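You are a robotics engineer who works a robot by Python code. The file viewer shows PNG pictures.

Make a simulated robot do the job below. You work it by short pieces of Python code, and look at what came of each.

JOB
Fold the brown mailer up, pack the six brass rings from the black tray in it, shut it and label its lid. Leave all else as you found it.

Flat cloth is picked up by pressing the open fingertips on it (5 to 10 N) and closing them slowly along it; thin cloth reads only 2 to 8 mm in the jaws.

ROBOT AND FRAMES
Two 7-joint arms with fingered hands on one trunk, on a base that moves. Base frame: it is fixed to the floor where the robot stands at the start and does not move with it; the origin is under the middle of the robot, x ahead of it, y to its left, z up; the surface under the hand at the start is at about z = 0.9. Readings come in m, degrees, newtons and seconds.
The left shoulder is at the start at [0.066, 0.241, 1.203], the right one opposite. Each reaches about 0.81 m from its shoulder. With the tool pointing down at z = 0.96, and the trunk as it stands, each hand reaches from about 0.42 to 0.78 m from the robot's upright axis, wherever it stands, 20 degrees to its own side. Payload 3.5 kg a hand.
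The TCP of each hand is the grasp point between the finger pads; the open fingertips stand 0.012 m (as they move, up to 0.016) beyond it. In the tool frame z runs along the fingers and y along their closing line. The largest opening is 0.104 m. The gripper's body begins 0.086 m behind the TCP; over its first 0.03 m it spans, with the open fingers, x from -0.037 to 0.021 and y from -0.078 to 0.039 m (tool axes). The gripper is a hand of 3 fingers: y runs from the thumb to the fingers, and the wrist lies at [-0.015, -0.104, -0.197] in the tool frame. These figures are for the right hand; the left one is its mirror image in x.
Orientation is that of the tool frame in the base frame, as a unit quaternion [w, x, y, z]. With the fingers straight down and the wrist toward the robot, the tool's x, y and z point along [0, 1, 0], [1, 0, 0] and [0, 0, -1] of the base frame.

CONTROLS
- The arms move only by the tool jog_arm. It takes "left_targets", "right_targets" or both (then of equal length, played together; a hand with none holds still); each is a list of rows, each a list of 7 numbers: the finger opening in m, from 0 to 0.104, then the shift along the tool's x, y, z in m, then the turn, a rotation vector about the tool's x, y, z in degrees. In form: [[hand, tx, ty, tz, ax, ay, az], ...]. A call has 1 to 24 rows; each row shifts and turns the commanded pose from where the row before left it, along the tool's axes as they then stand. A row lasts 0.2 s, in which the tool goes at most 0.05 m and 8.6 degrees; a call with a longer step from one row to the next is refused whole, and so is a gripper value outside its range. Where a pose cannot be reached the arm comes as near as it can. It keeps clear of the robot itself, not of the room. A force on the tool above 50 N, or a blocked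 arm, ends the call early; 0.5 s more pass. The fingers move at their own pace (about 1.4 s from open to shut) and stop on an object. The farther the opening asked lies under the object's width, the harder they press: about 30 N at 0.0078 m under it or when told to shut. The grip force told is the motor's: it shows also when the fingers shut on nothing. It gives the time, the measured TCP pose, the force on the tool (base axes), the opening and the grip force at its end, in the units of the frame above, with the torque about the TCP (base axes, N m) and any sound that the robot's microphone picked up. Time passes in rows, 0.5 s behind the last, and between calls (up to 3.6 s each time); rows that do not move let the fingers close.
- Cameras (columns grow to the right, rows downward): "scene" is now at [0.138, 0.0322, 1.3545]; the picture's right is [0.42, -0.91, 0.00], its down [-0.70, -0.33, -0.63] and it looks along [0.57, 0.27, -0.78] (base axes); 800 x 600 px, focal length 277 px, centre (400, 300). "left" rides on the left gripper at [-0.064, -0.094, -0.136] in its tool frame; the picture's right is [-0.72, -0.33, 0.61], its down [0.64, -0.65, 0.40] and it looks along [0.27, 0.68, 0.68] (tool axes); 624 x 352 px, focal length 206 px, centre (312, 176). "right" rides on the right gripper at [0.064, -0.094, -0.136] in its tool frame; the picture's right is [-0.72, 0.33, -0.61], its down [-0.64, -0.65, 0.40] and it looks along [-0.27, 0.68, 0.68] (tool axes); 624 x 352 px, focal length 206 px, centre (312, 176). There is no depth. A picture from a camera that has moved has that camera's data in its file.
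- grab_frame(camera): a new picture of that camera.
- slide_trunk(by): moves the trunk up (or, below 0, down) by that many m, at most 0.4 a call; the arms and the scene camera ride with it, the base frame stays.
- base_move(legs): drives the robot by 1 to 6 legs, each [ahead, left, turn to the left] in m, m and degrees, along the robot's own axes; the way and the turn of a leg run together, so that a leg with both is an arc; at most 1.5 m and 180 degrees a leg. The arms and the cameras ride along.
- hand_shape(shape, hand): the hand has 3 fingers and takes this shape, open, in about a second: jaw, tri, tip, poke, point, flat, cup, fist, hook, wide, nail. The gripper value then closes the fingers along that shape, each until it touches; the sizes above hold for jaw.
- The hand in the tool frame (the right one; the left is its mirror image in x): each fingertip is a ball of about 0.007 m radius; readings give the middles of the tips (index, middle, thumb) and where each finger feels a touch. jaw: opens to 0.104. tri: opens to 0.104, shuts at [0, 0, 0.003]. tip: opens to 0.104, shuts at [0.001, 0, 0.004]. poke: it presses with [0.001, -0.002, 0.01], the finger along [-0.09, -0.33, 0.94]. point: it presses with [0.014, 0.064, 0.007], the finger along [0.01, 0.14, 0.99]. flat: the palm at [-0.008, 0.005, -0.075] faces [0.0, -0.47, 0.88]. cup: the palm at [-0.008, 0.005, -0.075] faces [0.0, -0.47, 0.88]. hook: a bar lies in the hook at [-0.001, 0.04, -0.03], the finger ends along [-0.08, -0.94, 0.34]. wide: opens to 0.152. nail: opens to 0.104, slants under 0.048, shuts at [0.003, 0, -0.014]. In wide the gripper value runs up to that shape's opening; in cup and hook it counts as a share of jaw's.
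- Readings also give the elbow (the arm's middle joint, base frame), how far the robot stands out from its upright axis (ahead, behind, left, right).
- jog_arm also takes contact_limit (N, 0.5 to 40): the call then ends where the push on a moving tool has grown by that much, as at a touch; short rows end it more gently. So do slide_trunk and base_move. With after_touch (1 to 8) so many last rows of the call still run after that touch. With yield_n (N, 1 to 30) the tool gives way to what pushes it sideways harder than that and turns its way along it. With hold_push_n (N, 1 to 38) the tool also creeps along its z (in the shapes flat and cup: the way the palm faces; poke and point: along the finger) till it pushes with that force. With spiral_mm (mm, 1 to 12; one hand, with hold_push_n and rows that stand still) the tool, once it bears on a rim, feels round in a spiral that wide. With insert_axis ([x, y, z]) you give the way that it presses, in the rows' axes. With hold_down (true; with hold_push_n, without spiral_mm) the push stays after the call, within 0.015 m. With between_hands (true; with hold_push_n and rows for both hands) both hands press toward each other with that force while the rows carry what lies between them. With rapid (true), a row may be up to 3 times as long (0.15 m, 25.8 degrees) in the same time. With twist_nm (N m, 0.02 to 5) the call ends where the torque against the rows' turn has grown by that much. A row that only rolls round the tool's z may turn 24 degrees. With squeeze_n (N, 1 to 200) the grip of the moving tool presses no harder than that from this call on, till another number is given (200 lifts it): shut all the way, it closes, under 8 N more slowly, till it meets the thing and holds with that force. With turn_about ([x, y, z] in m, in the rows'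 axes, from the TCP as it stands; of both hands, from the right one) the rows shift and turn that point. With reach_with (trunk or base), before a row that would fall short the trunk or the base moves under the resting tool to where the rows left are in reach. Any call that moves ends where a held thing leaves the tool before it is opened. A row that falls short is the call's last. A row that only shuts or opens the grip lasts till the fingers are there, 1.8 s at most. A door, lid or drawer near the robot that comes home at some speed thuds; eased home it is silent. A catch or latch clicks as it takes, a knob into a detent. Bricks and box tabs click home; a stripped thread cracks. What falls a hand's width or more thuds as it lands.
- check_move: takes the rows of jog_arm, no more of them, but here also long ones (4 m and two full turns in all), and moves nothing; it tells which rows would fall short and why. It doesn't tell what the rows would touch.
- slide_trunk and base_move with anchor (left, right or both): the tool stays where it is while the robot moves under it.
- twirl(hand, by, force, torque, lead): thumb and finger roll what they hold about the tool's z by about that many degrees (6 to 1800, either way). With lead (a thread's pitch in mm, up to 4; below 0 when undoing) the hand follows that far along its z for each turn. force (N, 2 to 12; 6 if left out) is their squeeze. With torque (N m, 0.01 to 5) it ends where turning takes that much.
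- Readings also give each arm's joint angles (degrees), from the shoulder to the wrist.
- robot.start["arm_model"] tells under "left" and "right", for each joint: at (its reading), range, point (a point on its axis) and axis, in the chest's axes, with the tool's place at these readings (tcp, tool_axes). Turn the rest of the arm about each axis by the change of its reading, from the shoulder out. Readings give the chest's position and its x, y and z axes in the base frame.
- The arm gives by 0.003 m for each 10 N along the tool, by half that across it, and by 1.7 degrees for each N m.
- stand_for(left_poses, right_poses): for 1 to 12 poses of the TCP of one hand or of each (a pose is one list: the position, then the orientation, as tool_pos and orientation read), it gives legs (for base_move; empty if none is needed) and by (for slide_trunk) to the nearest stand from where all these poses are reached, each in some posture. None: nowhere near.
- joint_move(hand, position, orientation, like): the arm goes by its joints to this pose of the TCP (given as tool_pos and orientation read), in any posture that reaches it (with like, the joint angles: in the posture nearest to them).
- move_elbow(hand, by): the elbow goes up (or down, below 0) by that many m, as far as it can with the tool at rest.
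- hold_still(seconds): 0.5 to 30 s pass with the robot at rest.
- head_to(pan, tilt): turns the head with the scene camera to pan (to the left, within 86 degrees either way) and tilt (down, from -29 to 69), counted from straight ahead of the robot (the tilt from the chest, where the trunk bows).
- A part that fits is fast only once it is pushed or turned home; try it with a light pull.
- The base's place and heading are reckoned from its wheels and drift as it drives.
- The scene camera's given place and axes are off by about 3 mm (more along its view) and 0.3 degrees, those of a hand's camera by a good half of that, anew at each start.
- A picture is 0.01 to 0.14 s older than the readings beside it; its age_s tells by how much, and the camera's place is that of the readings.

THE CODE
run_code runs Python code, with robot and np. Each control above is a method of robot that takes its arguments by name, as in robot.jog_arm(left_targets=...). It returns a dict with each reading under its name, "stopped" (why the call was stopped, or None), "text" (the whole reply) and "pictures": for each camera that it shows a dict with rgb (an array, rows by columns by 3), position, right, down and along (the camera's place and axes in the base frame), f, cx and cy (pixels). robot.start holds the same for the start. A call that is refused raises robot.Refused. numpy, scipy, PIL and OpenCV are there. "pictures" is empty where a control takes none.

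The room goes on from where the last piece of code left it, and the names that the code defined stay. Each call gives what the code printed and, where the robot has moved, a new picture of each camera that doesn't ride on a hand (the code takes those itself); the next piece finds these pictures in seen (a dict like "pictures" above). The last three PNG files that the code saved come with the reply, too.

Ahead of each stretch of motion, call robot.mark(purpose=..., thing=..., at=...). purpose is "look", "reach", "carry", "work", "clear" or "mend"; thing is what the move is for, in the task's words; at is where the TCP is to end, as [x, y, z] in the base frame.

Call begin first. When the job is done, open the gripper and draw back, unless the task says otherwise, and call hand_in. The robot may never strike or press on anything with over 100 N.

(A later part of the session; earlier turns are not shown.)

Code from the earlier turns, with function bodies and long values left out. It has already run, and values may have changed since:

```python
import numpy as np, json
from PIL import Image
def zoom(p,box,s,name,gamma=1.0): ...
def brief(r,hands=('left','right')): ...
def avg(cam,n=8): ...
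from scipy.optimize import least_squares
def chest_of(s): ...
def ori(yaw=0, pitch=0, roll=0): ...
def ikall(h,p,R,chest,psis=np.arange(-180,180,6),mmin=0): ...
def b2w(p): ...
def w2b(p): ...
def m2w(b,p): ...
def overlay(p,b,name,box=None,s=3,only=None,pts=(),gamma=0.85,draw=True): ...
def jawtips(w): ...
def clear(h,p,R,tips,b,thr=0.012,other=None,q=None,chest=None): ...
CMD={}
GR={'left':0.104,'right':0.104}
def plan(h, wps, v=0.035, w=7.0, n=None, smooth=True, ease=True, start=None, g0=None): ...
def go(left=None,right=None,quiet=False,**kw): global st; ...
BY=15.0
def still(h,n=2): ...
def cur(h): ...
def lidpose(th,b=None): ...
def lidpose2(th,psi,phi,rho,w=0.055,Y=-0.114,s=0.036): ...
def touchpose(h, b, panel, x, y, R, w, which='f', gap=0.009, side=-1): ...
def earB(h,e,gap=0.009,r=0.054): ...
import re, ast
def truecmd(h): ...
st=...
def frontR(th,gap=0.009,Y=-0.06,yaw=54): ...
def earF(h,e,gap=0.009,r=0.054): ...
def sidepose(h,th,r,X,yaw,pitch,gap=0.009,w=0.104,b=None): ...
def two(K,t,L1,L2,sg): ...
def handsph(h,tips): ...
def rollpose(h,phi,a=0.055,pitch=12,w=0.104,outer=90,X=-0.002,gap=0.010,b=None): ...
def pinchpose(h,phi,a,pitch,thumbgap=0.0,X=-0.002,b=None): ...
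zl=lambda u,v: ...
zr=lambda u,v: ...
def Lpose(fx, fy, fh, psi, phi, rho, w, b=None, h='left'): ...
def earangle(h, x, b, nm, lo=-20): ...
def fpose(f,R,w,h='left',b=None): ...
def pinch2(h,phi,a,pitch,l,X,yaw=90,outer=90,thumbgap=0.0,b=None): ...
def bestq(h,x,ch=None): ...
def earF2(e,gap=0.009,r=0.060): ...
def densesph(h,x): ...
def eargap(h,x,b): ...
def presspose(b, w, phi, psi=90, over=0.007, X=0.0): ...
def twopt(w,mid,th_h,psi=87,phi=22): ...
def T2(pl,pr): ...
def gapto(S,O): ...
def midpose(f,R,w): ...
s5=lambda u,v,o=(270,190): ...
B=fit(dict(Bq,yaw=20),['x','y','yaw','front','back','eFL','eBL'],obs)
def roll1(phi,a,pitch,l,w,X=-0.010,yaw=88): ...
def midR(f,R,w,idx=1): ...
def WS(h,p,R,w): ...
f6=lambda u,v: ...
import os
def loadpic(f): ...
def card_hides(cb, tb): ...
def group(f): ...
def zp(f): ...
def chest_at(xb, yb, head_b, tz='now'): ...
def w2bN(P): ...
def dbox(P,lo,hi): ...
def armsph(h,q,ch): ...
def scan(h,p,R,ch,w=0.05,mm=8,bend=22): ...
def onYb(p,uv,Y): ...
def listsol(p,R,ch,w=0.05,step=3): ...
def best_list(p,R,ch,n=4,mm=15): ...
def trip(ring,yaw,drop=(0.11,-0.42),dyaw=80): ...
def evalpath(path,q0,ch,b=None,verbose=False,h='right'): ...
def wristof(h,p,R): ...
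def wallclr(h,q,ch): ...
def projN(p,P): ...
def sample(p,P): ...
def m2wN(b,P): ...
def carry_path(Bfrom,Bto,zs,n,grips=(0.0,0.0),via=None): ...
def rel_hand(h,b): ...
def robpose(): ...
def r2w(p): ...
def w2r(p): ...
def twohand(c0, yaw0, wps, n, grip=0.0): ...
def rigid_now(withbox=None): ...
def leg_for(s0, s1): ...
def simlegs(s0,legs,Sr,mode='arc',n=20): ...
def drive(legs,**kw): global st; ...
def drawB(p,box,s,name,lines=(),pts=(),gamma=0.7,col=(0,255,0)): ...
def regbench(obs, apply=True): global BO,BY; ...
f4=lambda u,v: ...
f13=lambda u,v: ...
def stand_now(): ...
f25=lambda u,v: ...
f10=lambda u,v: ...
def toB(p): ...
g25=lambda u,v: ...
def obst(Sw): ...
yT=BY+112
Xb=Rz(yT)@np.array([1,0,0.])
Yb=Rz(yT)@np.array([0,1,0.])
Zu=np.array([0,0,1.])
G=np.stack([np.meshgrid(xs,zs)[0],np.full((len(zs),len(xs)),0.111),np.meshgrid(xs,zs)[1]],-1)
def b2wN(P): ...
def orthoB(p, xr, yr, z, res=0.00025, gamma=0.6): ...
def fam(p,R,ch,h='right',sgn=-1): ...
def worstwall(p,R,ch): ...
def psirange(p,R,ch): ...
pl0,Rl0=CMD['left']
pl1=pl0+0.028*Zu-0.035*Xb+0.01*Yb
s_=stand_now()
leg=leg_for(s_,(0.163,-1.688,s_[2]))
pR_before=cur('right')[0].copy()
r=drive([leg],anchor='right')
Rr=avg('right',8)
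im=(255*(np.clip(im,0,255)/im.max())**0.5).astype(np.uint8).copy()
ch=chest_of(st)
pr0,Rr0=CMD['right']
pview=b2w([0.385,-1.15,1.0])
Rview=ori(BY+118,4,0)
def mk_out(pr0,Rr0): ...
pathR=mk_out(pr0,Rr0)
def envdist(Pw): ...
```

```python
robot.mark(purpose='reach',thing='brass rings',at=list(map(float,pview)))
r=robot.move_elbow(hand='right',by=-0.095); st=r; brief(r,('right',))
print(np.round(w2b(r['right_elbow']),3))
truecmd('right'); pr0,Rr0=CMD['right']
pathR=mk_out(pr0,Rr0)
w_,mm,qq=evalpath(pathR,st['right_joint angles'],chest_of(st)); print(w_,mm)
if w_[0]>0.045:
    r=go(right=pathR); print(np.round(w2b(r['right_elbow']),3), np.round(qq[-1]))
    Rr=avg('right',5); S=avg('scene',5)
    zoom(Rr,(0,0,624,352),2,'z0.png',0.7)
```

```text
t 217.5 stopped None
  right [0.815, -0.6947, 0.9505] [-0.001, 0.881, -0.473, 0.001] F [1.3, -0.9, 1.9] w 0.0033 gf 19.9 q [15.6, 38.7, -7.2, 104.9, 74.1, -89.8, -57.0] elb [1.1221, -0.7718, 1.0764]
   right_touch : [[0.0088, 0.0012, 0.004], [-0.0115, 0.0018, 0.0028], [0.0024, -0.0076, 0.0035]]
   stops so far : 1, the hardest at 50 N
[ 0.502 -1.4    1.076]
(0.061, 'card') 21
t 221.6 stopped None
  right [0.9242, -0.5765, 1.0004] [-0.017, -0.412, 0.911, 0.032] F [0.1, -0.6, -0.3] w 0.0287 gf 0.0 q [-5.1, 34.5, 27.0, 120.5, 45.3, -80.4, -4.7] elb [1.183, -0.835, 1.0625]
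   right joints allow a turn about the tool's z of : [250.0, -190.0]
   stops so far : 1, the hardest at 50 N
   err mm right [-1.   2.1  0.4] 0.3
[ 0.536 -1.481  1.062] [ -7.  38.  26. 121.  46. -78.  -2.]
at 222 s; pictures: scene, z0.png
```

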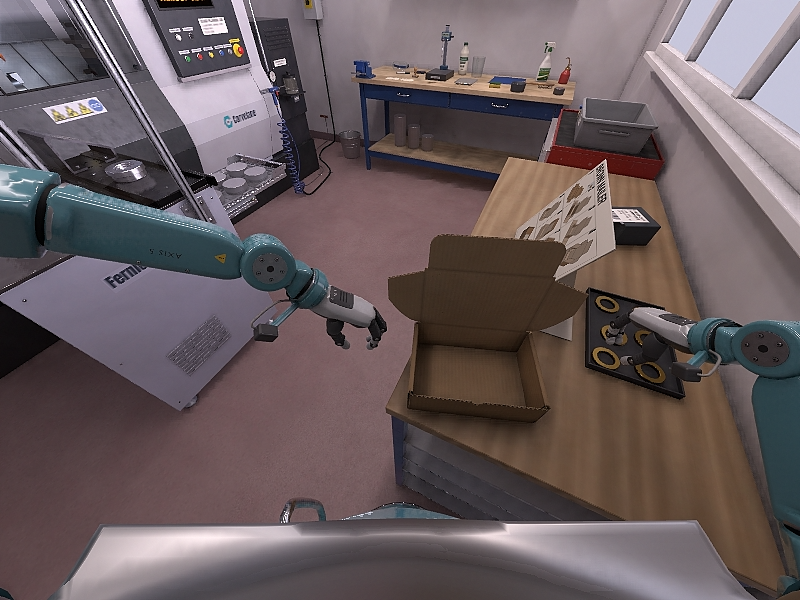

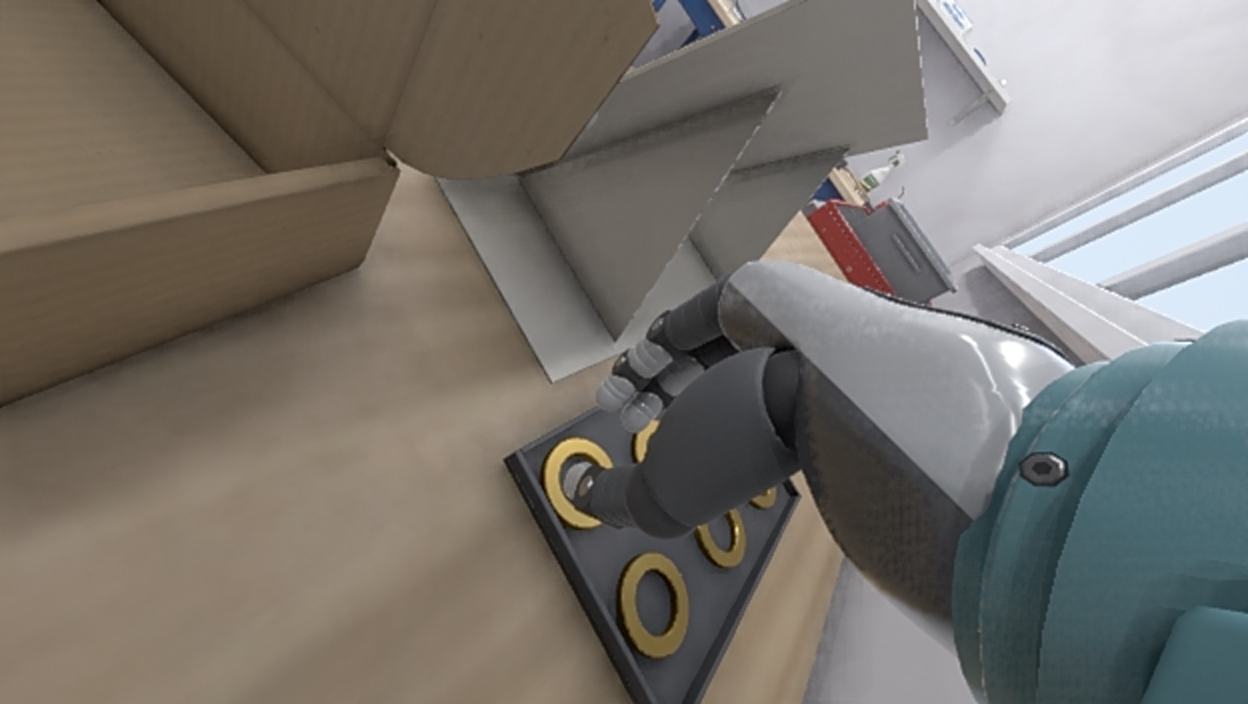

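```python
R_a=Rr; S_a=S
r=robot.hand_shape(shape='nail',hand='right'); st=r; brief(r,('right',)); print(r['right_fingertips'], r['right_gripper_width']); GR['right']=r['right_gripper_width']
Rr=avg('right',6); S=avg('scene',6); R_b=Rr
zoom(Rr,(220,120,440,352),5,'z0.png',0.7)
a=orthoB(Rr,(0.33,0.58),(-1.16,-0.86),0.908,res=0.0004); b_=orthoB(S,(0.33,0.58),(-1.16,-0.86),0.908,res=0.0004)
Image.fromarray(np.hstack([a,b_])).save('z1.png')
overlay(S,B,'z2.png',box=(370,220,610,440),s=5)
```

```text
t 222.5 stopped None
  right [0.9241, -0.577, 1.0004] [-0.015, -0.413, 0.91, 0.032] F [-0.3, 0.9, 0.3] w 0.0983 gf 0.0 q [-5.1, 34.4, 27.0, 120.6, 45.3, -80.3, -4.8] elb [1.1813, -0.8391, 1.0641]
   stops so far : 1, the hardest at 50 N
[[0.0009, 0.0589, 0.0018], [-0.0098, -0.004, -0.0432], [-0.0001, -0.0591, 0.0019]] 0.0983
at 223 s; pictures: scene, z0.png, z1.png, z2.png
```

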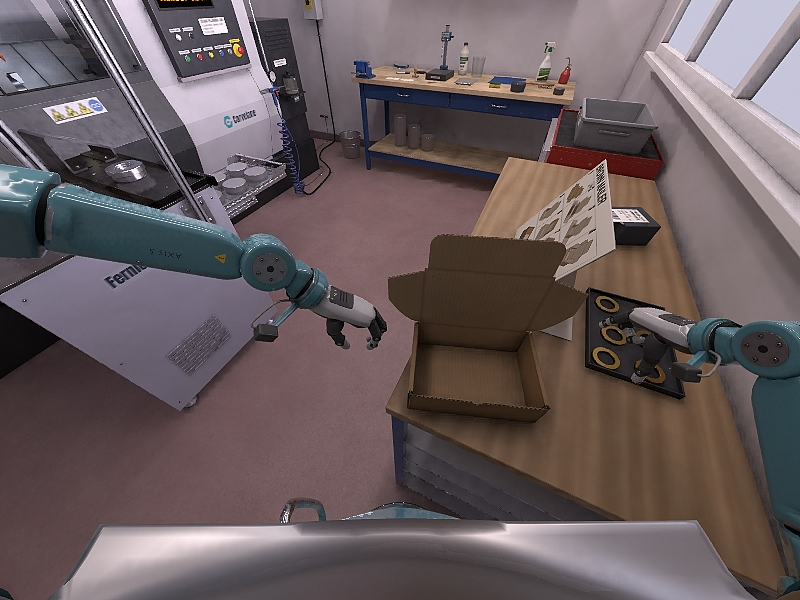

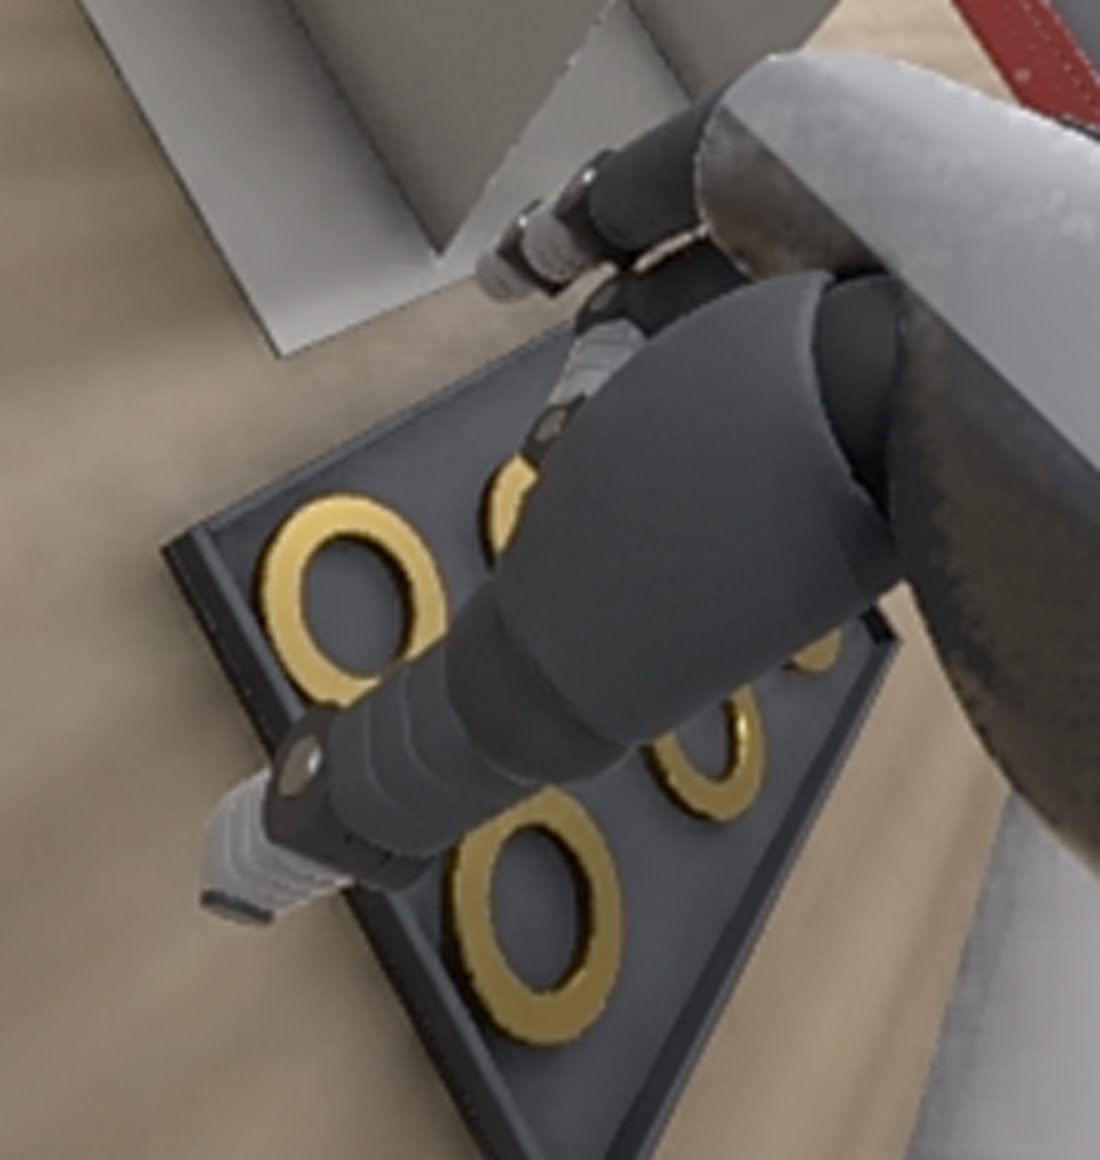

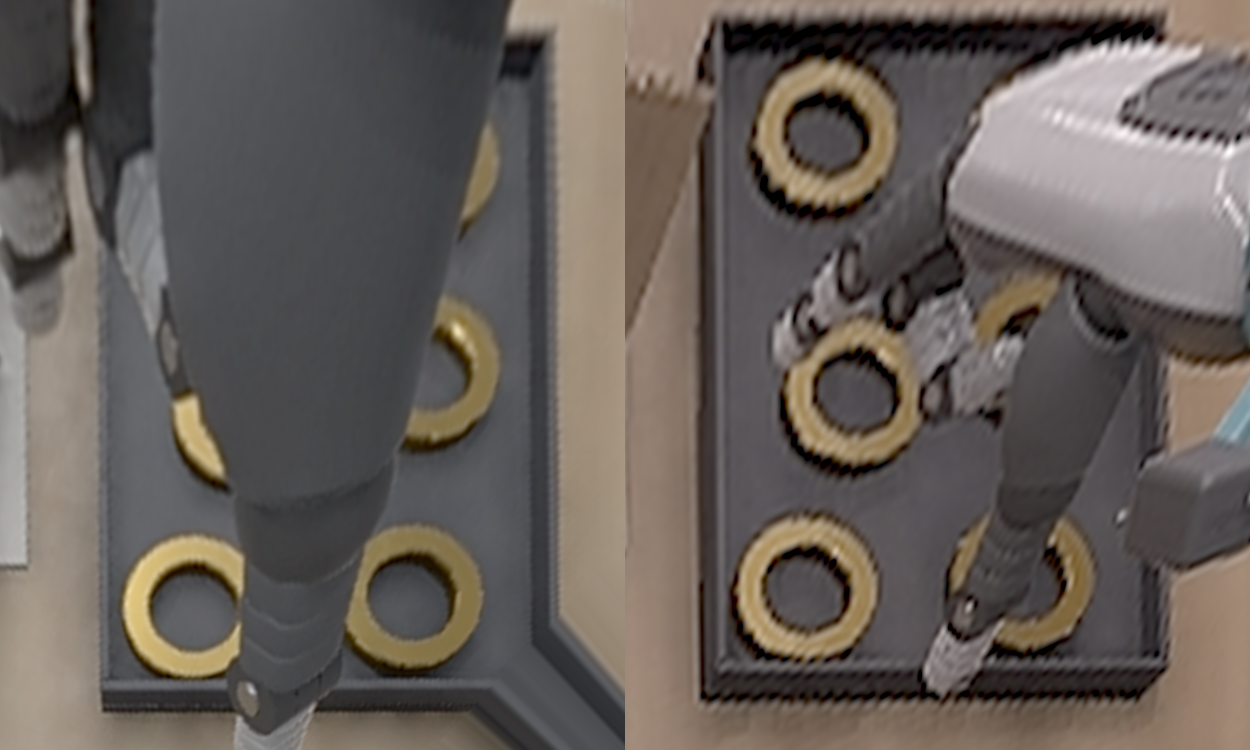

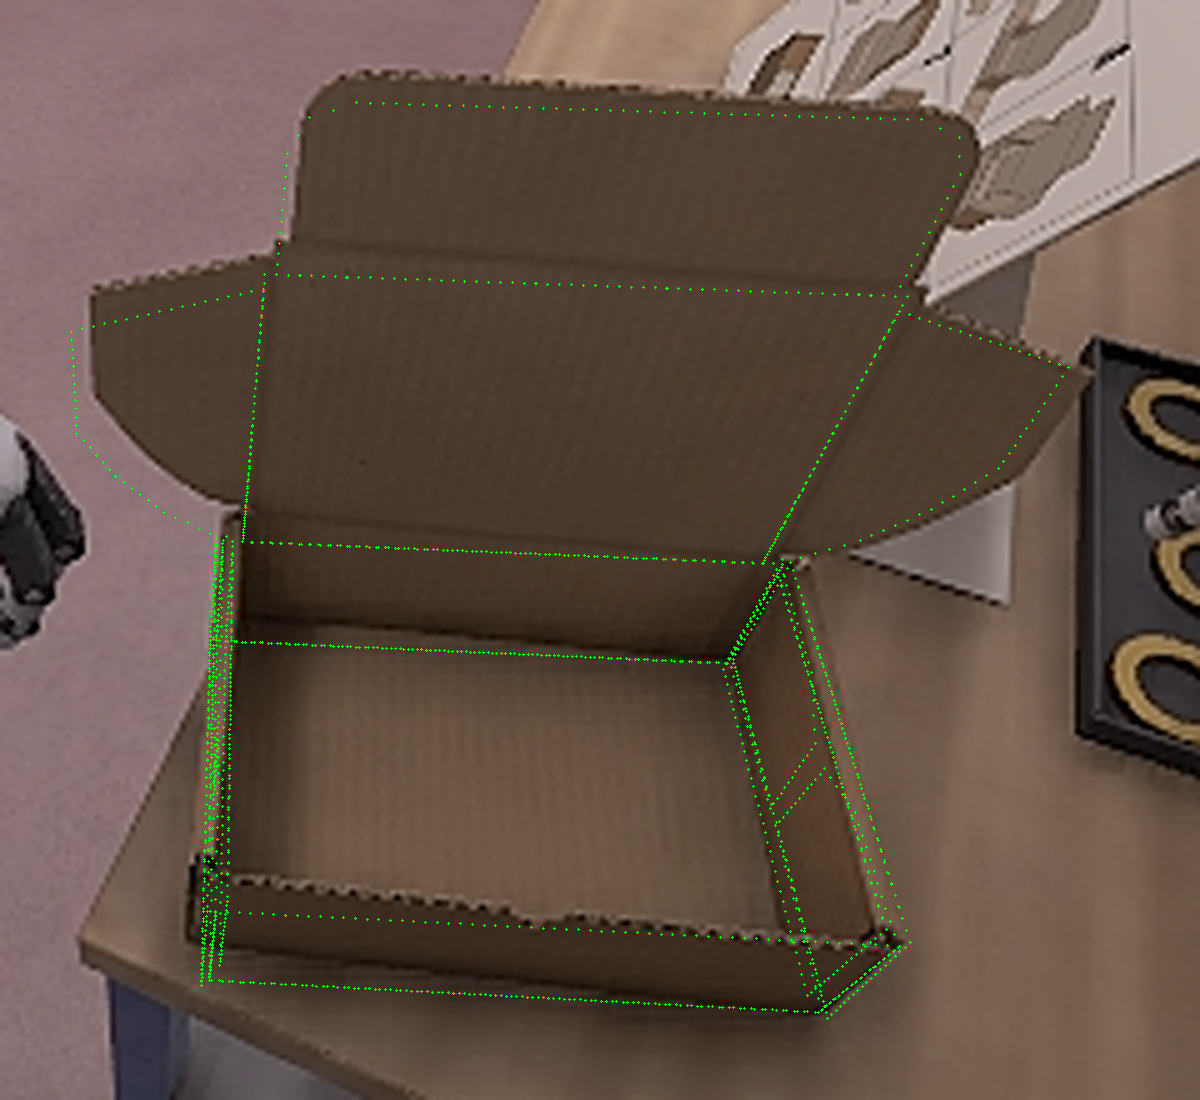

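```python
s5b=lambda u,v:(370+u/5,220+v/5)
def fitbox(obs,b):
    def res(x):
        bb=dict(b,x=x[0],y=x[1],yaw=x[2]); out=[]
        for p,uv,P_ in obs:
            P_=np.array(P_,float)
            if P_.ndim==1: out+=list(projN(p,m2w(bb,P_)[None])[0]-uv)
            else:
                a,c=m2w(bb,P_[0])-p['position'],m2w(bb,P_[1])-p['position']; n=np.cross(a,c); n/=np.linalg.norm(n)
                d=p['along']+(uv[0]-p['cx'])/p['f']*p['right']+(uv[1]-p['cy'])/p['f']*p['down']; out.append(p['f']*(n@d))
        return np.array(out)
    s=least_squares(res,[b['x'],b['y'],b['yaw']],x_scale=[0.01,0.01,1]); print('res',np.round(s.fun,1))
    return dict(b,x=s.x[0],y=s.x[1],yaw=s.x[2])
hx,hy=0.0794,0.1229
Bs=fitbox([(S,s5b(187,941),(-hx,hy,0)),(S,s5b(826,1013),(-hx,-hy,0)),(S,s5b(260,621),((0.0766,0,0.0028),(0.0766,0.1,0.0028))),(S,s5b(700,655),((0.0766,0,0.0028),(0.0766,0.1,0.0028)))],B)
Bh=fitbox([(R_a,(180,133.5),(hx,-hy,0)),(R_a,(0,203.5),((0,-hy,0),(0.05,-hy,0))),(R_a,(49,0),((0.0766,0,0.0028),(0.0766,0.1,0.0028))),(R_a,(134,86),((0.0766,0,0.0028),(0.0766,0.1,0.0028)))],B)
for b_ in (Bs,Bh): print(np.round(w2b(m2w(b_,[0,0,0])),4),b_['yaw']-BY)
def yellow(rgb):
    rgb=np.clip(rgb,1,None); return (np.minimum(rgb[...,0],rgb[...,1]*1.2)-rgb[...,2]*1.25)
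def ringfit(p,c,z,Ro=0.0285,Ri=0.017,free=False,it=3):
    c=np.array(c[:2],float); th=np.radians(np.arange(0,360,4)); rr=np.arange(0.008,0.040,0.0002); U=np.stack([np.cos(th),np.sin(th)],1)
    for _ in range(it):
        P_=np.concatenate([c+U[:,None,:]*rr[None,:,None],np.full((len(th),len(rr),1),z)],-1)
        Yv_=yellow(sample(p,b2wN(P_))); po=[];pi=[]
        for i in range(len(th)):
            y=Yv_[i]; k=np.argmax(np.convolve(y,np.ones(25)/25,'same')); top=np.median(y[max(0,k-12):k+12])
            if top<18: continue
            a=k
            while a>0 and y[a]>top/2: a-=1
            e=k
            while e<len(rr)-1 and y[e]>top/2: e+=1
            if a==0 or e==len(rr)-1: continue
            if 0.009<rr[e]-rr[a]<0.0135: po.append(c+U[i]*(rr[e]-0.0001)); pi.append(c+U[i]*(rr[a]+0.0001))
        if len(po)<8: return None
        po,pi=np.array(po),np.array(pi)
        f=lambda x:np.r_[np.linalg.norm(po-x[:2],axis=1)-(x[2] if free else Ro),np.linalg.norm(pi-x[:2],axis=1)-(x[3] if free else Ri)]
        s=least_squares(f,np.r_[c,Ro,Ri] if free else c,loss='soft_l1',f_scale=0.0004); c=s.x[:2]
    return np.round(s.x,4),len(po),round(float(np.std(s.fun))*1000,2)
for nm,p in [('Ra',R_a),('Rb',R_b),('S',S)]:
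    for c in [(0.405,-1.10),(0.494,-1.097),(0.423,-1.016),(0.50,-1.005),(0.411,-0.915)]:
        print(nm,c,ringfit(p,c,0.908,free=True))
```

```text
res [ 1.1  0.5 -1.1 -0.1 -0.7  0.5]
res [ 0.6 -0.1  0.2  0.1  0.6]
[ 0.1334 -1.2712  0.9   ] 108.70216157977801
[ 0.1389 -1.2757  0.9   ] 108.14809989961849
Ra (0.405, -1.1) (array([ 0.4072, -1.1028,  0.028 ,  0.0181]), 56, 0.29)
Ra (0.494, -1.097) (array([ 0.4942, -1.0988,  0.028 ,  0.0179]), 90, 0.32)
Ra (0.423, -1.016) None
Ra (0.5, -1.005) (array([ 0.5009, -1.0082,  0.0279,  0.0168]), 55, 0.59)
Ra (0.411, -0.915) None
Rb (0.405, -1.1) (array([ 0.407 , -1.1029,  0.0278,  0.018 ]), 65, 0.29)
Rb (0.494, -1.097) (array([ 0.4942, -1.0989,  0.028 ,  0.0179]), 73, 0.35)
Rb (0.423, -1.016) (array([ 0.4322, -1.0229,  0.0326,  0.0225]), 14, 0.34)
Rb (0.5, -1.005) (array([ 0.5007, -1.0084,  0.028 ,  0.017 ]), 47, 0.51)
Rb (0.411, -0.915) None
S (0.405, -1.1) (array([ 0.4024, -1.0956,  0.0276,  0.0181]), 89, 0.48)
S (0.494, -1.097) (array([ 0.4883, -1.0906,  0.0281,  0.0184]), 41, 0.39)
S (0.423, -1.016) (array([ 0.4222, -1.017 ,  0.0278,  0.0177]), 65, 0.72)
S (0.5, -1.005) (array([ 0.4969, -0.9994,  0.0287,  0.0185]), 20, 0.59)
S (0.411, -0.915) (array([ 0.4102, -0.9134,  0.0279,  0.0176]), 85, 0.69)
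at 223 s; pictures: none, as the robot has not moved
```

```python
B=dict(Bh); c_=b2w([0.138,-1.275,0.9]); B.update(x=c_[0],y=c_[1],yaw=BY+108.3)
RG={1:(0.407,-1.103),2:(0.4942,-1.099),3:(0.427,-1.0245),4:(0.5008,-1.008),5:(0.415,-0.921),6:(0.503,-0.915)}
def grasp_pose(c,yaw,side,z):
    # side +1: far wall (thumb in the hole), -1: near wall (index in the hole)
    d=np.array([np.cos(np.radians(yaw)),np.sin(np.radians(yaw))])
    xy=np.array(c[:2])+side*0.023*d
    return b2w([xy[0],xy[1],z]),ori(BY+yaw,0,0)
truecmd('right')
pg,Rg=grasp_pose(RG[1],108,1,0.935)
path=plan('right',[(pg+[0,0,0.02],Rg,0.03),(pg,Rg,0.022)],n=6)
print(evalpath(path,st['right_joint angles'],chest_of(st))[:2])
robot.mark(purpose='reach',thing='brass ring 1',at=list(map(float,pg-[0,0,0.03])))
r=go(right=path); print(r['right_fingertips'])
Rr=avg('right',6)
zoom(Rr,(240,130,400,300),7,'z0.png',0.7)
for z in [0.904,0.906,0.908,0.910]:
    print(z,ringfit(Rr,RG[1],z,free=True),ringfit(R_b,RG[1],z,free=True),ringfit(Rr,RG[2],z,free=True),ringfit(R_a,RG[2],z,free=True))
```

```text
((0.07, 'prop'), 27)
t 224.3 stopped None
  right [0.9151, -0.5089, 0.9347] [0.0, -0.332, 0.943, 0.001] F [0.2, -0.2, 0.6] w 0.029 gf 0.0 q [6.1, 34.0, 16.6, 99.1, 34.9, -72.4, -2.0] elb [1.1405, -0.8064, 1.0627]
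   right joints allow a turn about the tool's z of : [170.0, -110.0]
   stops so far : 1, the hardest at 50 N
   err mm right [ 0.1 -0.1 -0.3] 0.3
[[0.0031, 0.0182, -0.0151], [-0.009, -0.004, -0.0479], [0.0026, -0.0234, -0.0161]]
0.904 (array([ 0.4085, -1.1007,  0.0289,  0.0189]), 61, 0.23) (array([ 0.4075, -1.0998,  0.0283,  0.0183]), 65, 0.29) (array([ 0.4989, -1.0958,  0.0293,  0.0187]), 70, 0.31) (array([ 0.4963, -1.0957,  0.0285,  0.0182]), 90, 0.33)
0.906 (array([ 0.408 , -1.1018,  0.0285,  0.0186]), 61, 0.24) (array([ 0.4073, -1.1014,  0.0281,  0.0181]), 65, 0.29) (array([ 0.4974, -1.0969,  0.0289,  0.0184]), 70, 0.31) (array([ 0.4953, -1.0973,  0.0282,  0.0181]), 90, 0.32)
0.908 (array([ 0.4075, -1.1028,  0.0282,  0.0184]), 60, 0.21) (array([ 0.407 , -1.1029,  0.0278,  0.018 ]), 65, 0.29) (array([ 0.4958, -1.0981,  0.0286,  0.0182]), 71, 0.39) (array([ 0.4942, -1.0988,  0.028 ,  0.0179]), 90, 0.32)
0.91 (array([ 0.4071, -1.1039,  0.0279,  0.0182]), 61, 0.23) (array([ 0.4068, -1.1044,  0.0276,  0.0179]), 64, 0.25) (array([ 0.4943, -1.0992,  0.0283,  0.018 ]), 71, 0.38) (array([ 0.4932, -1.1004,  0.0277,  0.0177]), 90, 0.32)
at 224 s; pictures: scene, z0.png
```

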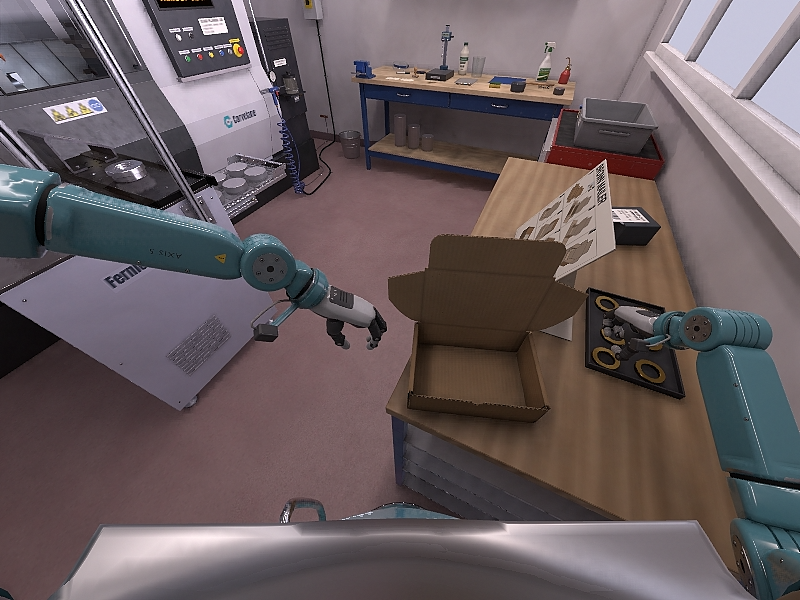

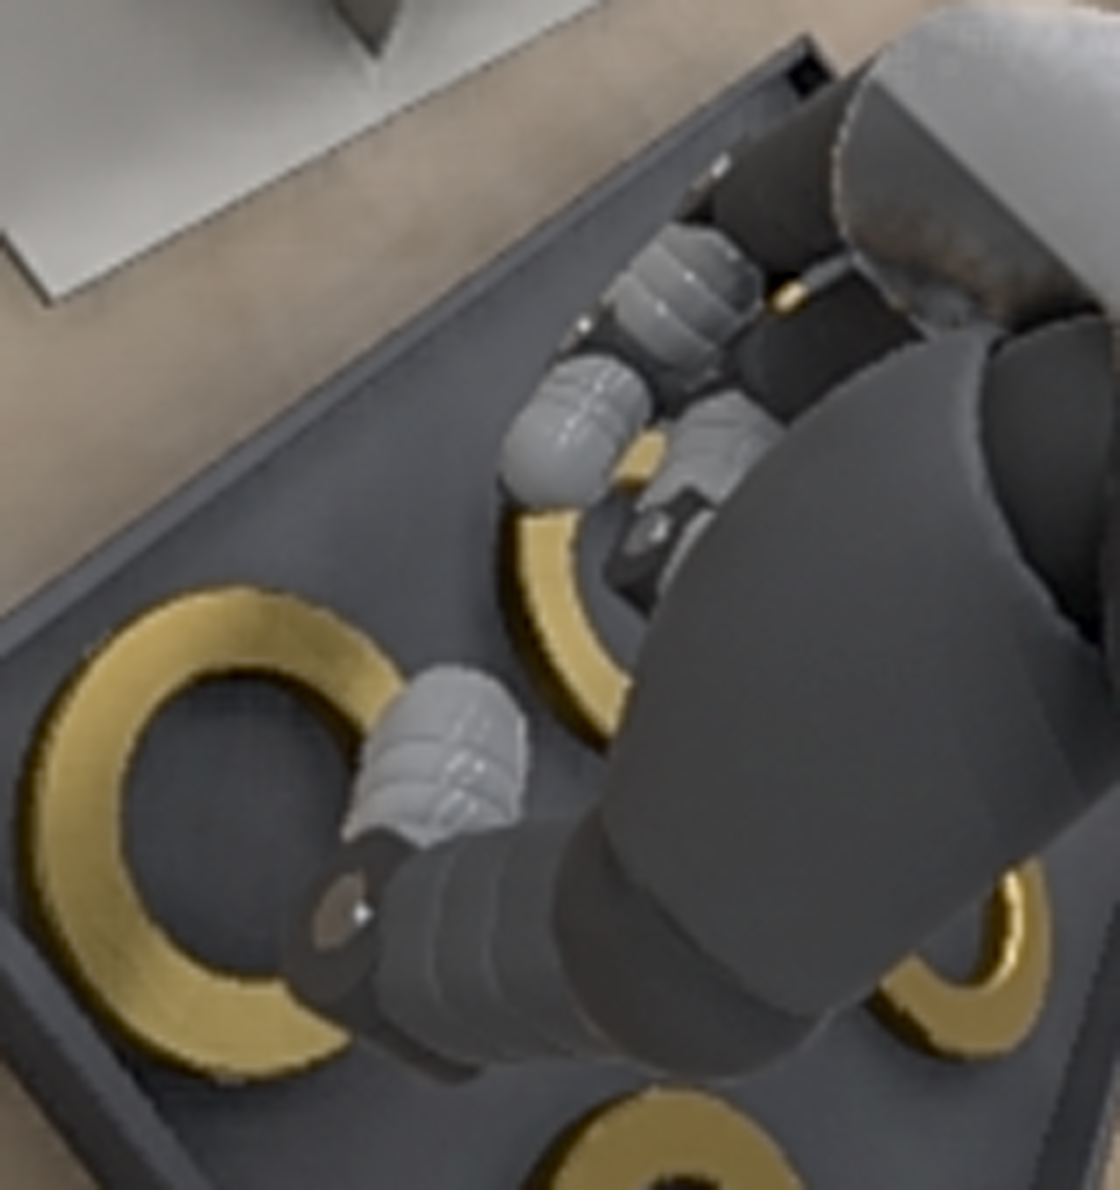

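```python
def tips_now(h='right'):
    t=robot.check_move(**{h+'_targets':[[GR[h],0,0,0,0,0,0]]})['text']
    return np.array(ast.literal_eval(re.search(r'base frame\): (\[\[.*\]\])',t).group(1)))
tp=tips_now(); p,R=CMD['right']; print(np.round((tp-p)@R,4))
g=robot.grab_frame(camera='right'); print([k for k in g.keys()])
for t in tp: print(np.round((projN(Rr,t[None])[0]-[240,130])*7), np.round(w2b(t),4))
```

```text
[[ 0.0022  0.0181 -0.015 ]
 [-0.0096 -0.004  -0.048 ]
 [ 0.0018 -0.0231 -0.016 ]]
['stopped', 'text', 'taken', 'pictures']
[563. 444.] [ 0.3922 -1.0645  0.95  ]
[796. 562.] [ 0.4103 -1.082   0.983 ]
[451. 729.] [ 0.4054 -1.1036  0.951 ]
at 224 s; pictures: scene
```

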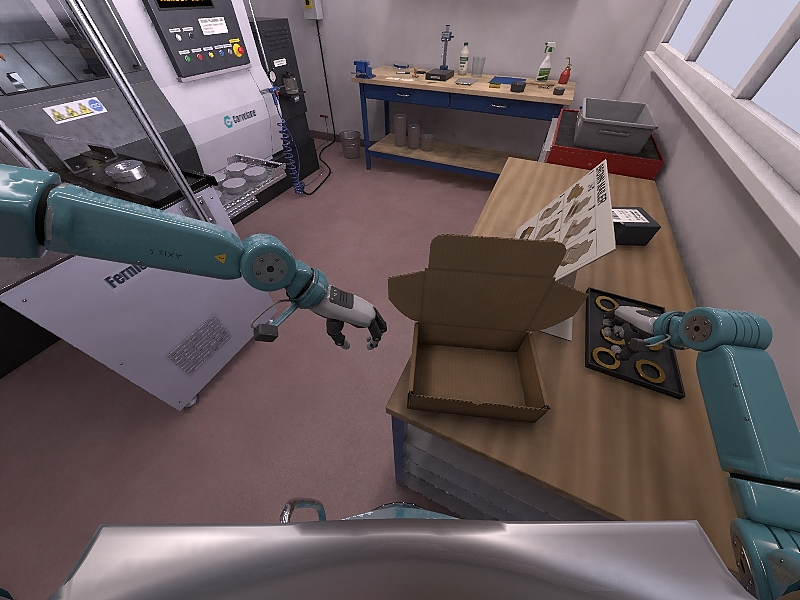

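```python
def grasp_pose(c,yaw,side,z):
    d=np.array([np.cos(np.radians(yaw)),np.sin(np.radians(yaw))])
    xy=np.array(c[:2])+side*0.023*d; R=ori(BY+yaw,0,0)
    return b2w([xy[0],xy[1],z])-R@np.array([0.0025,-0.001,0]),R
RG[1]=(0.4072,-1.1033)
pg,Rg=grasp_pose(RG[1],108,1,0.902)
r=go(right=[(pg+[0,0,0.014],Rg,0.022),(pg+[0,0,0.004],Rg,0.022),(pg,Rg,0.022)])
r=go(right=still('right',3),hold_push_n=3); print(r['right_fingertips'],r.get('right_touch'))
Rr=avg('right',4)
zoom(Rr,(240,150,380,290),7,'z0.png',0.7)
```

```text
t 225.4 stopped None
  right [0.9153, -0.5072, 0.902] [0.0, -0.332, 0.943, 0.001] F [0.5, 0.5, 2.1] w 0.0227 gf 0.1 q [5.8, 31.6, 16.2, 94.7, 33.7, -67.7, -5.0] elb [1.1347, -0.8148, 1.0525]
   right_touch : [None, None, [-0.002, -0.0441, -0.0106]]
   right joints allow a turn about the tool's z of : [160.0, -90.0]
   stops so far : 1, the hardest at 50 N
   err mm right [-1.3 -0.5  0. ] 0.3
t 226.3 stopped None
  right [0.9155, -0.5068, 0.9018] [0.0, -0.332, 0.943, 0.0] F [0.2, -0.1, 4.0] w 0.0223 gf 0.0 q [5.9, 31.7, 16.1, 94.5, 33.7, -67.7, -5.0] elb [1.1347, -0.8148, 1.0525]
   left_mean force : [0.06, 0.14, 0.06]
   right_mean force : [-0.06, 0.83, 2.27]
   right_touch : [None, None, [-0.0002, -0.0439, -0.0119]]
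   right joints allow a turn about the tool's z of : [160.0, -100.0]
   stops so far : 1, the hardest at 50 N
   err mm right [0. 0. 0.] 0.0
[[0.003, 0.0177, -0.0142], [-0.0095, -0.0043, -0.0468], [0.0024, -0.0189, -0.0137]] [None, None, [-0.0002, -0.0439, -0.0119]]
at 226 s; pictures: scene, z0.png
```

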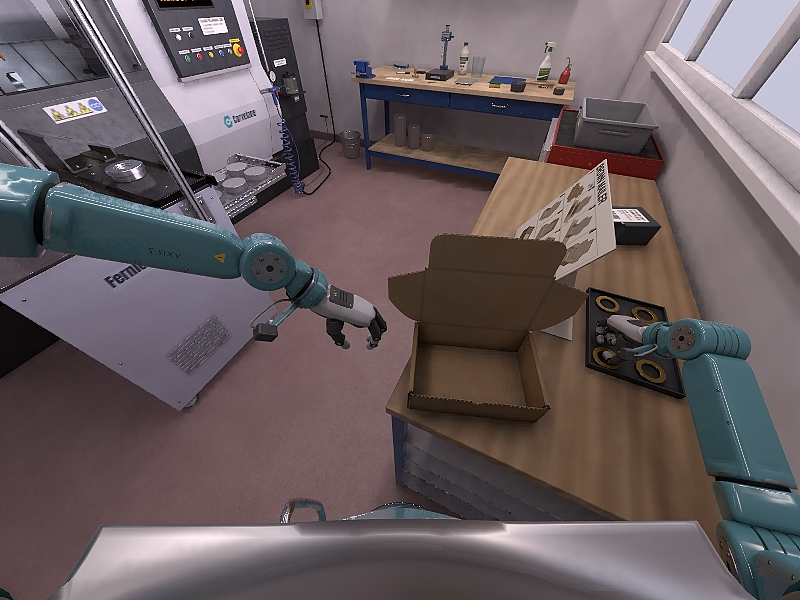

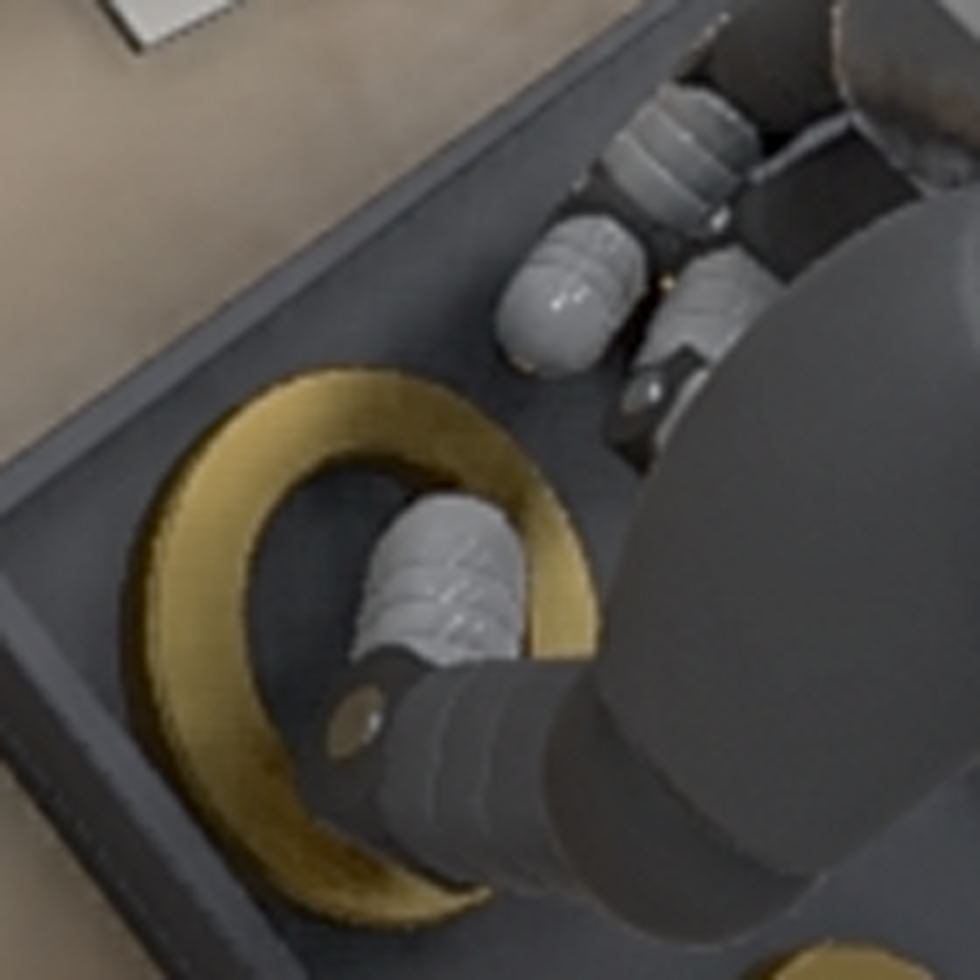

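```python
R_c=None
fs=sorted((f for f in os.listdir('pics') if f.endswith('_right.json')),key=lambda f:int(f.split('_')[0]))
for f in fs[-14:]:
    j=json.load(open('pics/'+f)); 
    if 'position' in j and abs(j['position'][2]-(0.9347+0.136))<0.003: R_c=loadpic(f)
Rr=avg('right',8); R_d=Rr
for z in [0.906,0.909,0.912,0.915,0.918]:
    print(z,[ringfit(p,RG[1],z,free=True)[0] for p in (R_b,R_c,R_d)])
for z in [0.906,0.909,0.912,0.915,0.918]:
    print(z,[(ringfit(p,RG[2],z,free=True) or [None])[0] for p in (R_a,R_c,R_d)])
S=avg('scene',8)
zoom(S,(585,315,655,380),16,'z1.png',0.6)
zoom(Rr,(200,130,400,330),5.5,'z0.png',0.55)
p,R=cur('right')
for t in [[0.003,0.0177,-0.0142],[0.0024,-0.0189,-0.0137],[0,-0.044,-0.0115],[0,-0.044,-0.02]]:
    print(np.round((projN(Rr,(p+R@np.array(t))[None])[0]-[200,130])*5.5))
```

```text
0.906 [array([ 0.4073, -1.1014,  0.0281,  0.0181]), array([ 0.408 , -1.1018,  0.0285,  0.0186]), array([ 0.4074, -1.1015,  0.0287,  0.0189])]
0.909 [array([ 0.4069, -1.1036,  0.0277,  0.0179]), array([ 0.4073, -1.1034,  0.028 ,  0.0183]), array([ 0.4065, -1.1035,  0.0281,  0.0184])]
0.912 [array([ 0.4065, -1.1059,  0.0274,  0.0177]), array([ 0.4065, -1.105 ,  0.0275,  0.018 ]), array([ 0.4056, -1.1055,  0.0274,  0.0179])]
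0.915 [array([ 0.4062, -1.1082,  0.027 ,  0.0174]), array([ 0.4058, -1.1066,  0.027 ,  0.0176]), array([ 0.4048, -1.1075,  0.0269,  0.0175])]
0.918 [array([ 0.4058, -1.1105,  0.0266,  0.0172]), array([ 0.4051, -1.1083,  0.0265,  0.0173]), array([ 0.4039, -1.1095,  0.0263,  0.0171])]
0.906 [array([ 0.4953, -1.0973,  0.0282,  0.0181]), array([ 0.4974, -1.0969,  0.0289,  0.0184]), array([ 0.4972, -1.0968,  0.0291,  0.0185])]
0.909 [array([ 0.4937, -1.0996,  0.0278,  0.0178]), array([ 0.495 , -1.0986,  0.0284,  0.0181]), array([ 0.4943, -1.0989,  0.0285,  0.0181])]
0.912 [array([ 0.4921, -1.1019,  0.0275,  0.0176]), array([ 0.4927, -1.1004,  0.0279,  0.0178]), array([ 0.4913, -1.101 ,  0.0278,  0.0177])]
0.915 [array([ 0.4905, -1.1043,  0.0271,  0.0173]), array([ 0.4904, -1.1021,  0.0274,  0.0174]), array([ 0.4884, -1.1031,  0.0272,  0.0172])]
0.918 [array([ 0.4889, -1.1066,  0.0267,  0.0171]), array([ 0.488 , -1.1038,  0.0268,  0.0171]), array([ 0.4855, -1.1052,  0.0265,  0.0168])]
[656. 353.]
[574. 553.]
[505. 743.]
[545. 735.]
at 226 s; pictures: z1.png, z0.png
```

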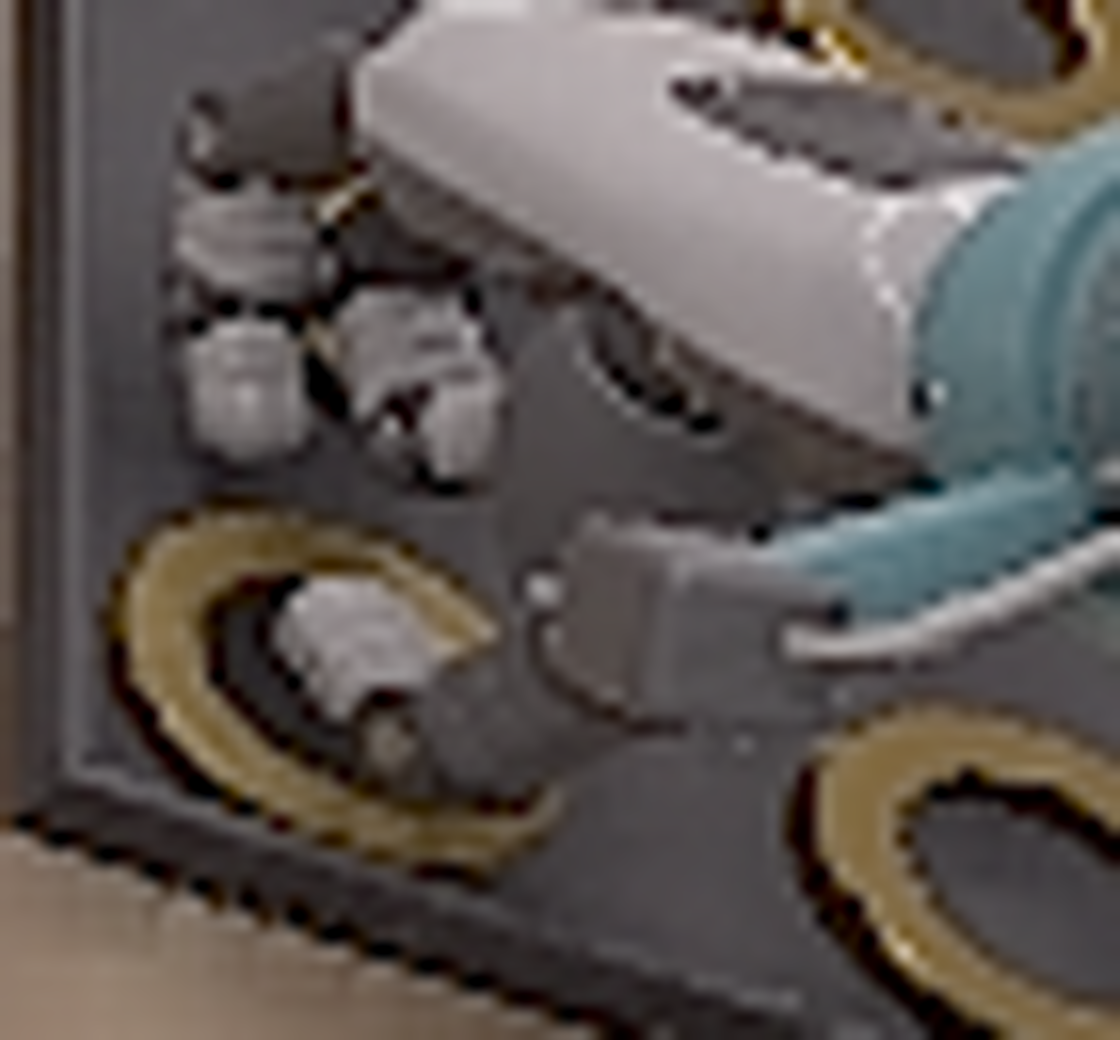

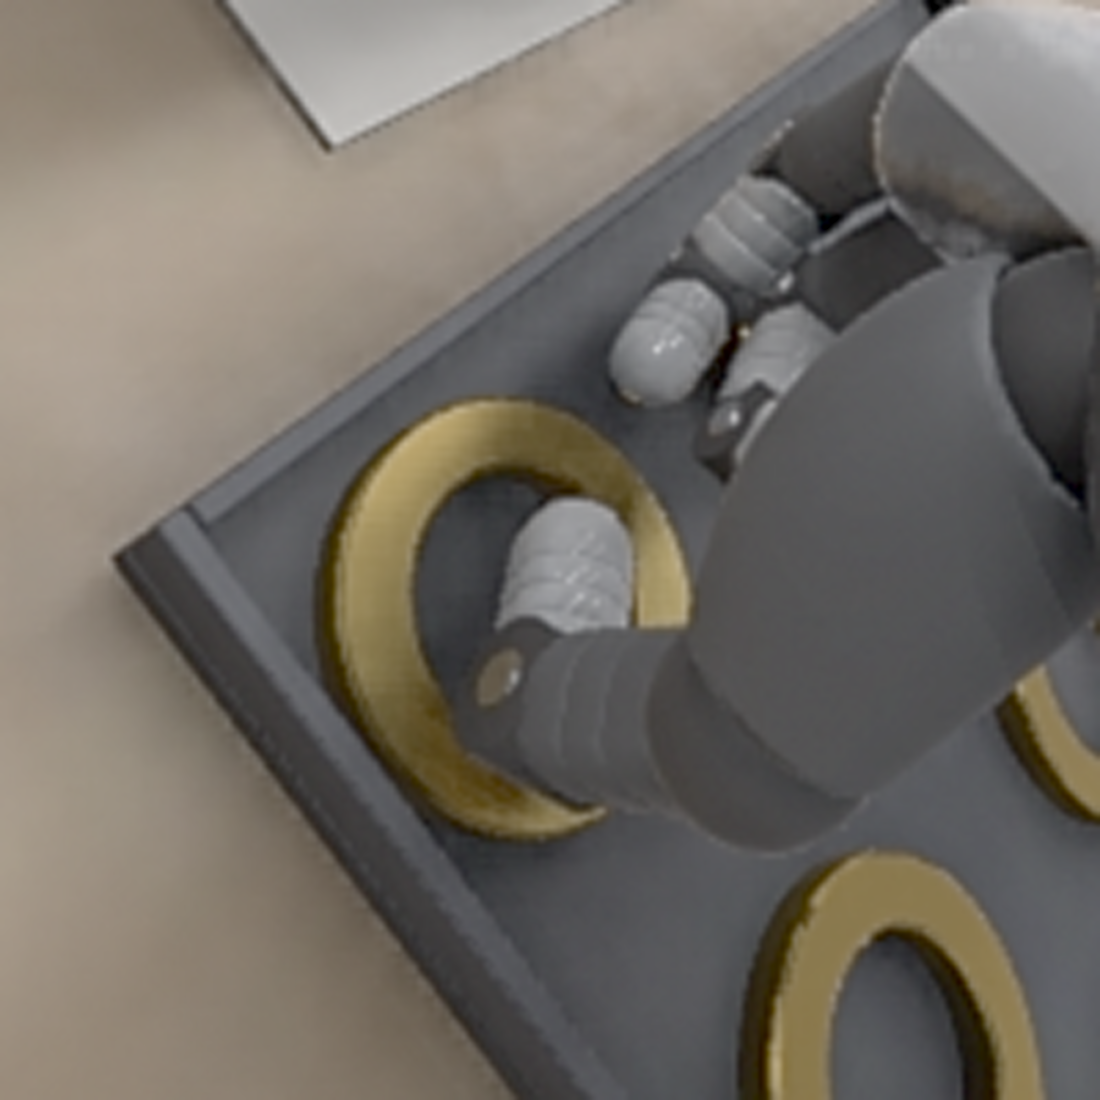

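```python
zt=0.911
for k,p in [(1,R_d),(2,R_d),(2,R_c),(1,R_c)]:
    f=ringfit(p,RG[k],zt,free=True)[0]; c=f[:2]; cam=w2b(p['position']); a0=np.arctan2(cam[1]-c[1],cam[0]-c[0])
    dz=np.arange(-0.002,0.012,0.0005)
    for nm,rad,aa in [('outer',f[2],a0+np.radians(np.arange(-50,10,3))),('inner',f[3],a0+np.pi+np.radians(np.arange(-25,25,3)))]:
        P_=np.stack([c[0]+rad*np.cos(aa)[None,:]+0*dz[:,None],c[1]+rad*np.sin(aa)[None,:]+0*dz[:,None],zt-dz[:,None]+0*aa[None,:]],-1)
        im=sample(p,b2wN(P_)); print(k,nm,np.median(im[...,2],1).round().astype(int).tolist())
print(np.round(dz*1000,1).tolist())
zoom(R_d,(320,270,410,352),13,'z0.png',0.5)
```

```text
1 outer [32, 28, 27, 24, 17, 10, 3, -1, -1, 0, 2, 3, 4, 5, 6, 10, 16, 23, 29, 34, 37, 39, 40, 40, 41, 41, 42, 42]
1 inner [51, 58, 65, 73, 82, 83, 84, 82, 88, 89, 94, 94, 95, 96, 94, 95, 96, 98, 97, 99, 101, 104, 105, 103, 103, 101, 102, 103]
2 outer [35, 40, 36, 22, 7, -1, -1, 1, 2, 2, 3, 3, 3, 3, 5, 14, 22, 29, 31, 32, 32, 33, 34, 35, 35, 36, 37, 38]
2 inner [36, 29, 22, 14, 6, 0, 0, 0, 0, 1, 2, 2, 2, 2, 1, 3, 10, 19, 24, 23, 23, 24, 26, 27, 29, 30, 31, 33]
2 outer [34, 33, 27, 14, 4, -1, -1, 0, 1, 1, 1, 2, 2, 4, 11, 18, 25, 30, 32, 32, 32, 32, 33, 33, 34, 35, 35, 36]
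2 inner [34, 38, 36, 21, 5, -1, -2, 0, 1, 1, 1, 2, 2, 1, 2, 7, 13, 19, 22, 23, 23, 24, 25, 26, 27, 28, 29, 30]
1 outer [28, 22, 18, 16, 10, 7, 3, 1, 0, 0, 1, 2, 4, 5, 9, 13, 17, 23, 27, 32, 35, 36, 37, 37, 37, 38, 38, 38]
1 inner [83, 82, 80, 81, 78, 76, 75, 66, 51, 34, 25, 26, 27, 25, 24, 24, 23, 18, 20, 23, 21, 22, 22, 22, 22, 22, 23, 23]
[-2.0, -1.5, -1.0, -0.5, 0.0, 0.5, 1.0, 1.5, 2.0, 2.5, 3.0, 3.5, 4.0, 4.5, 5.0, 5.5, 6.0, 6.5, 7.0, 7.5, 8.0, 8.5, 9.0, 9.5, 10.0, 10.5, 11.0, 11.5]
at 226 s; pictures: z0.png
```

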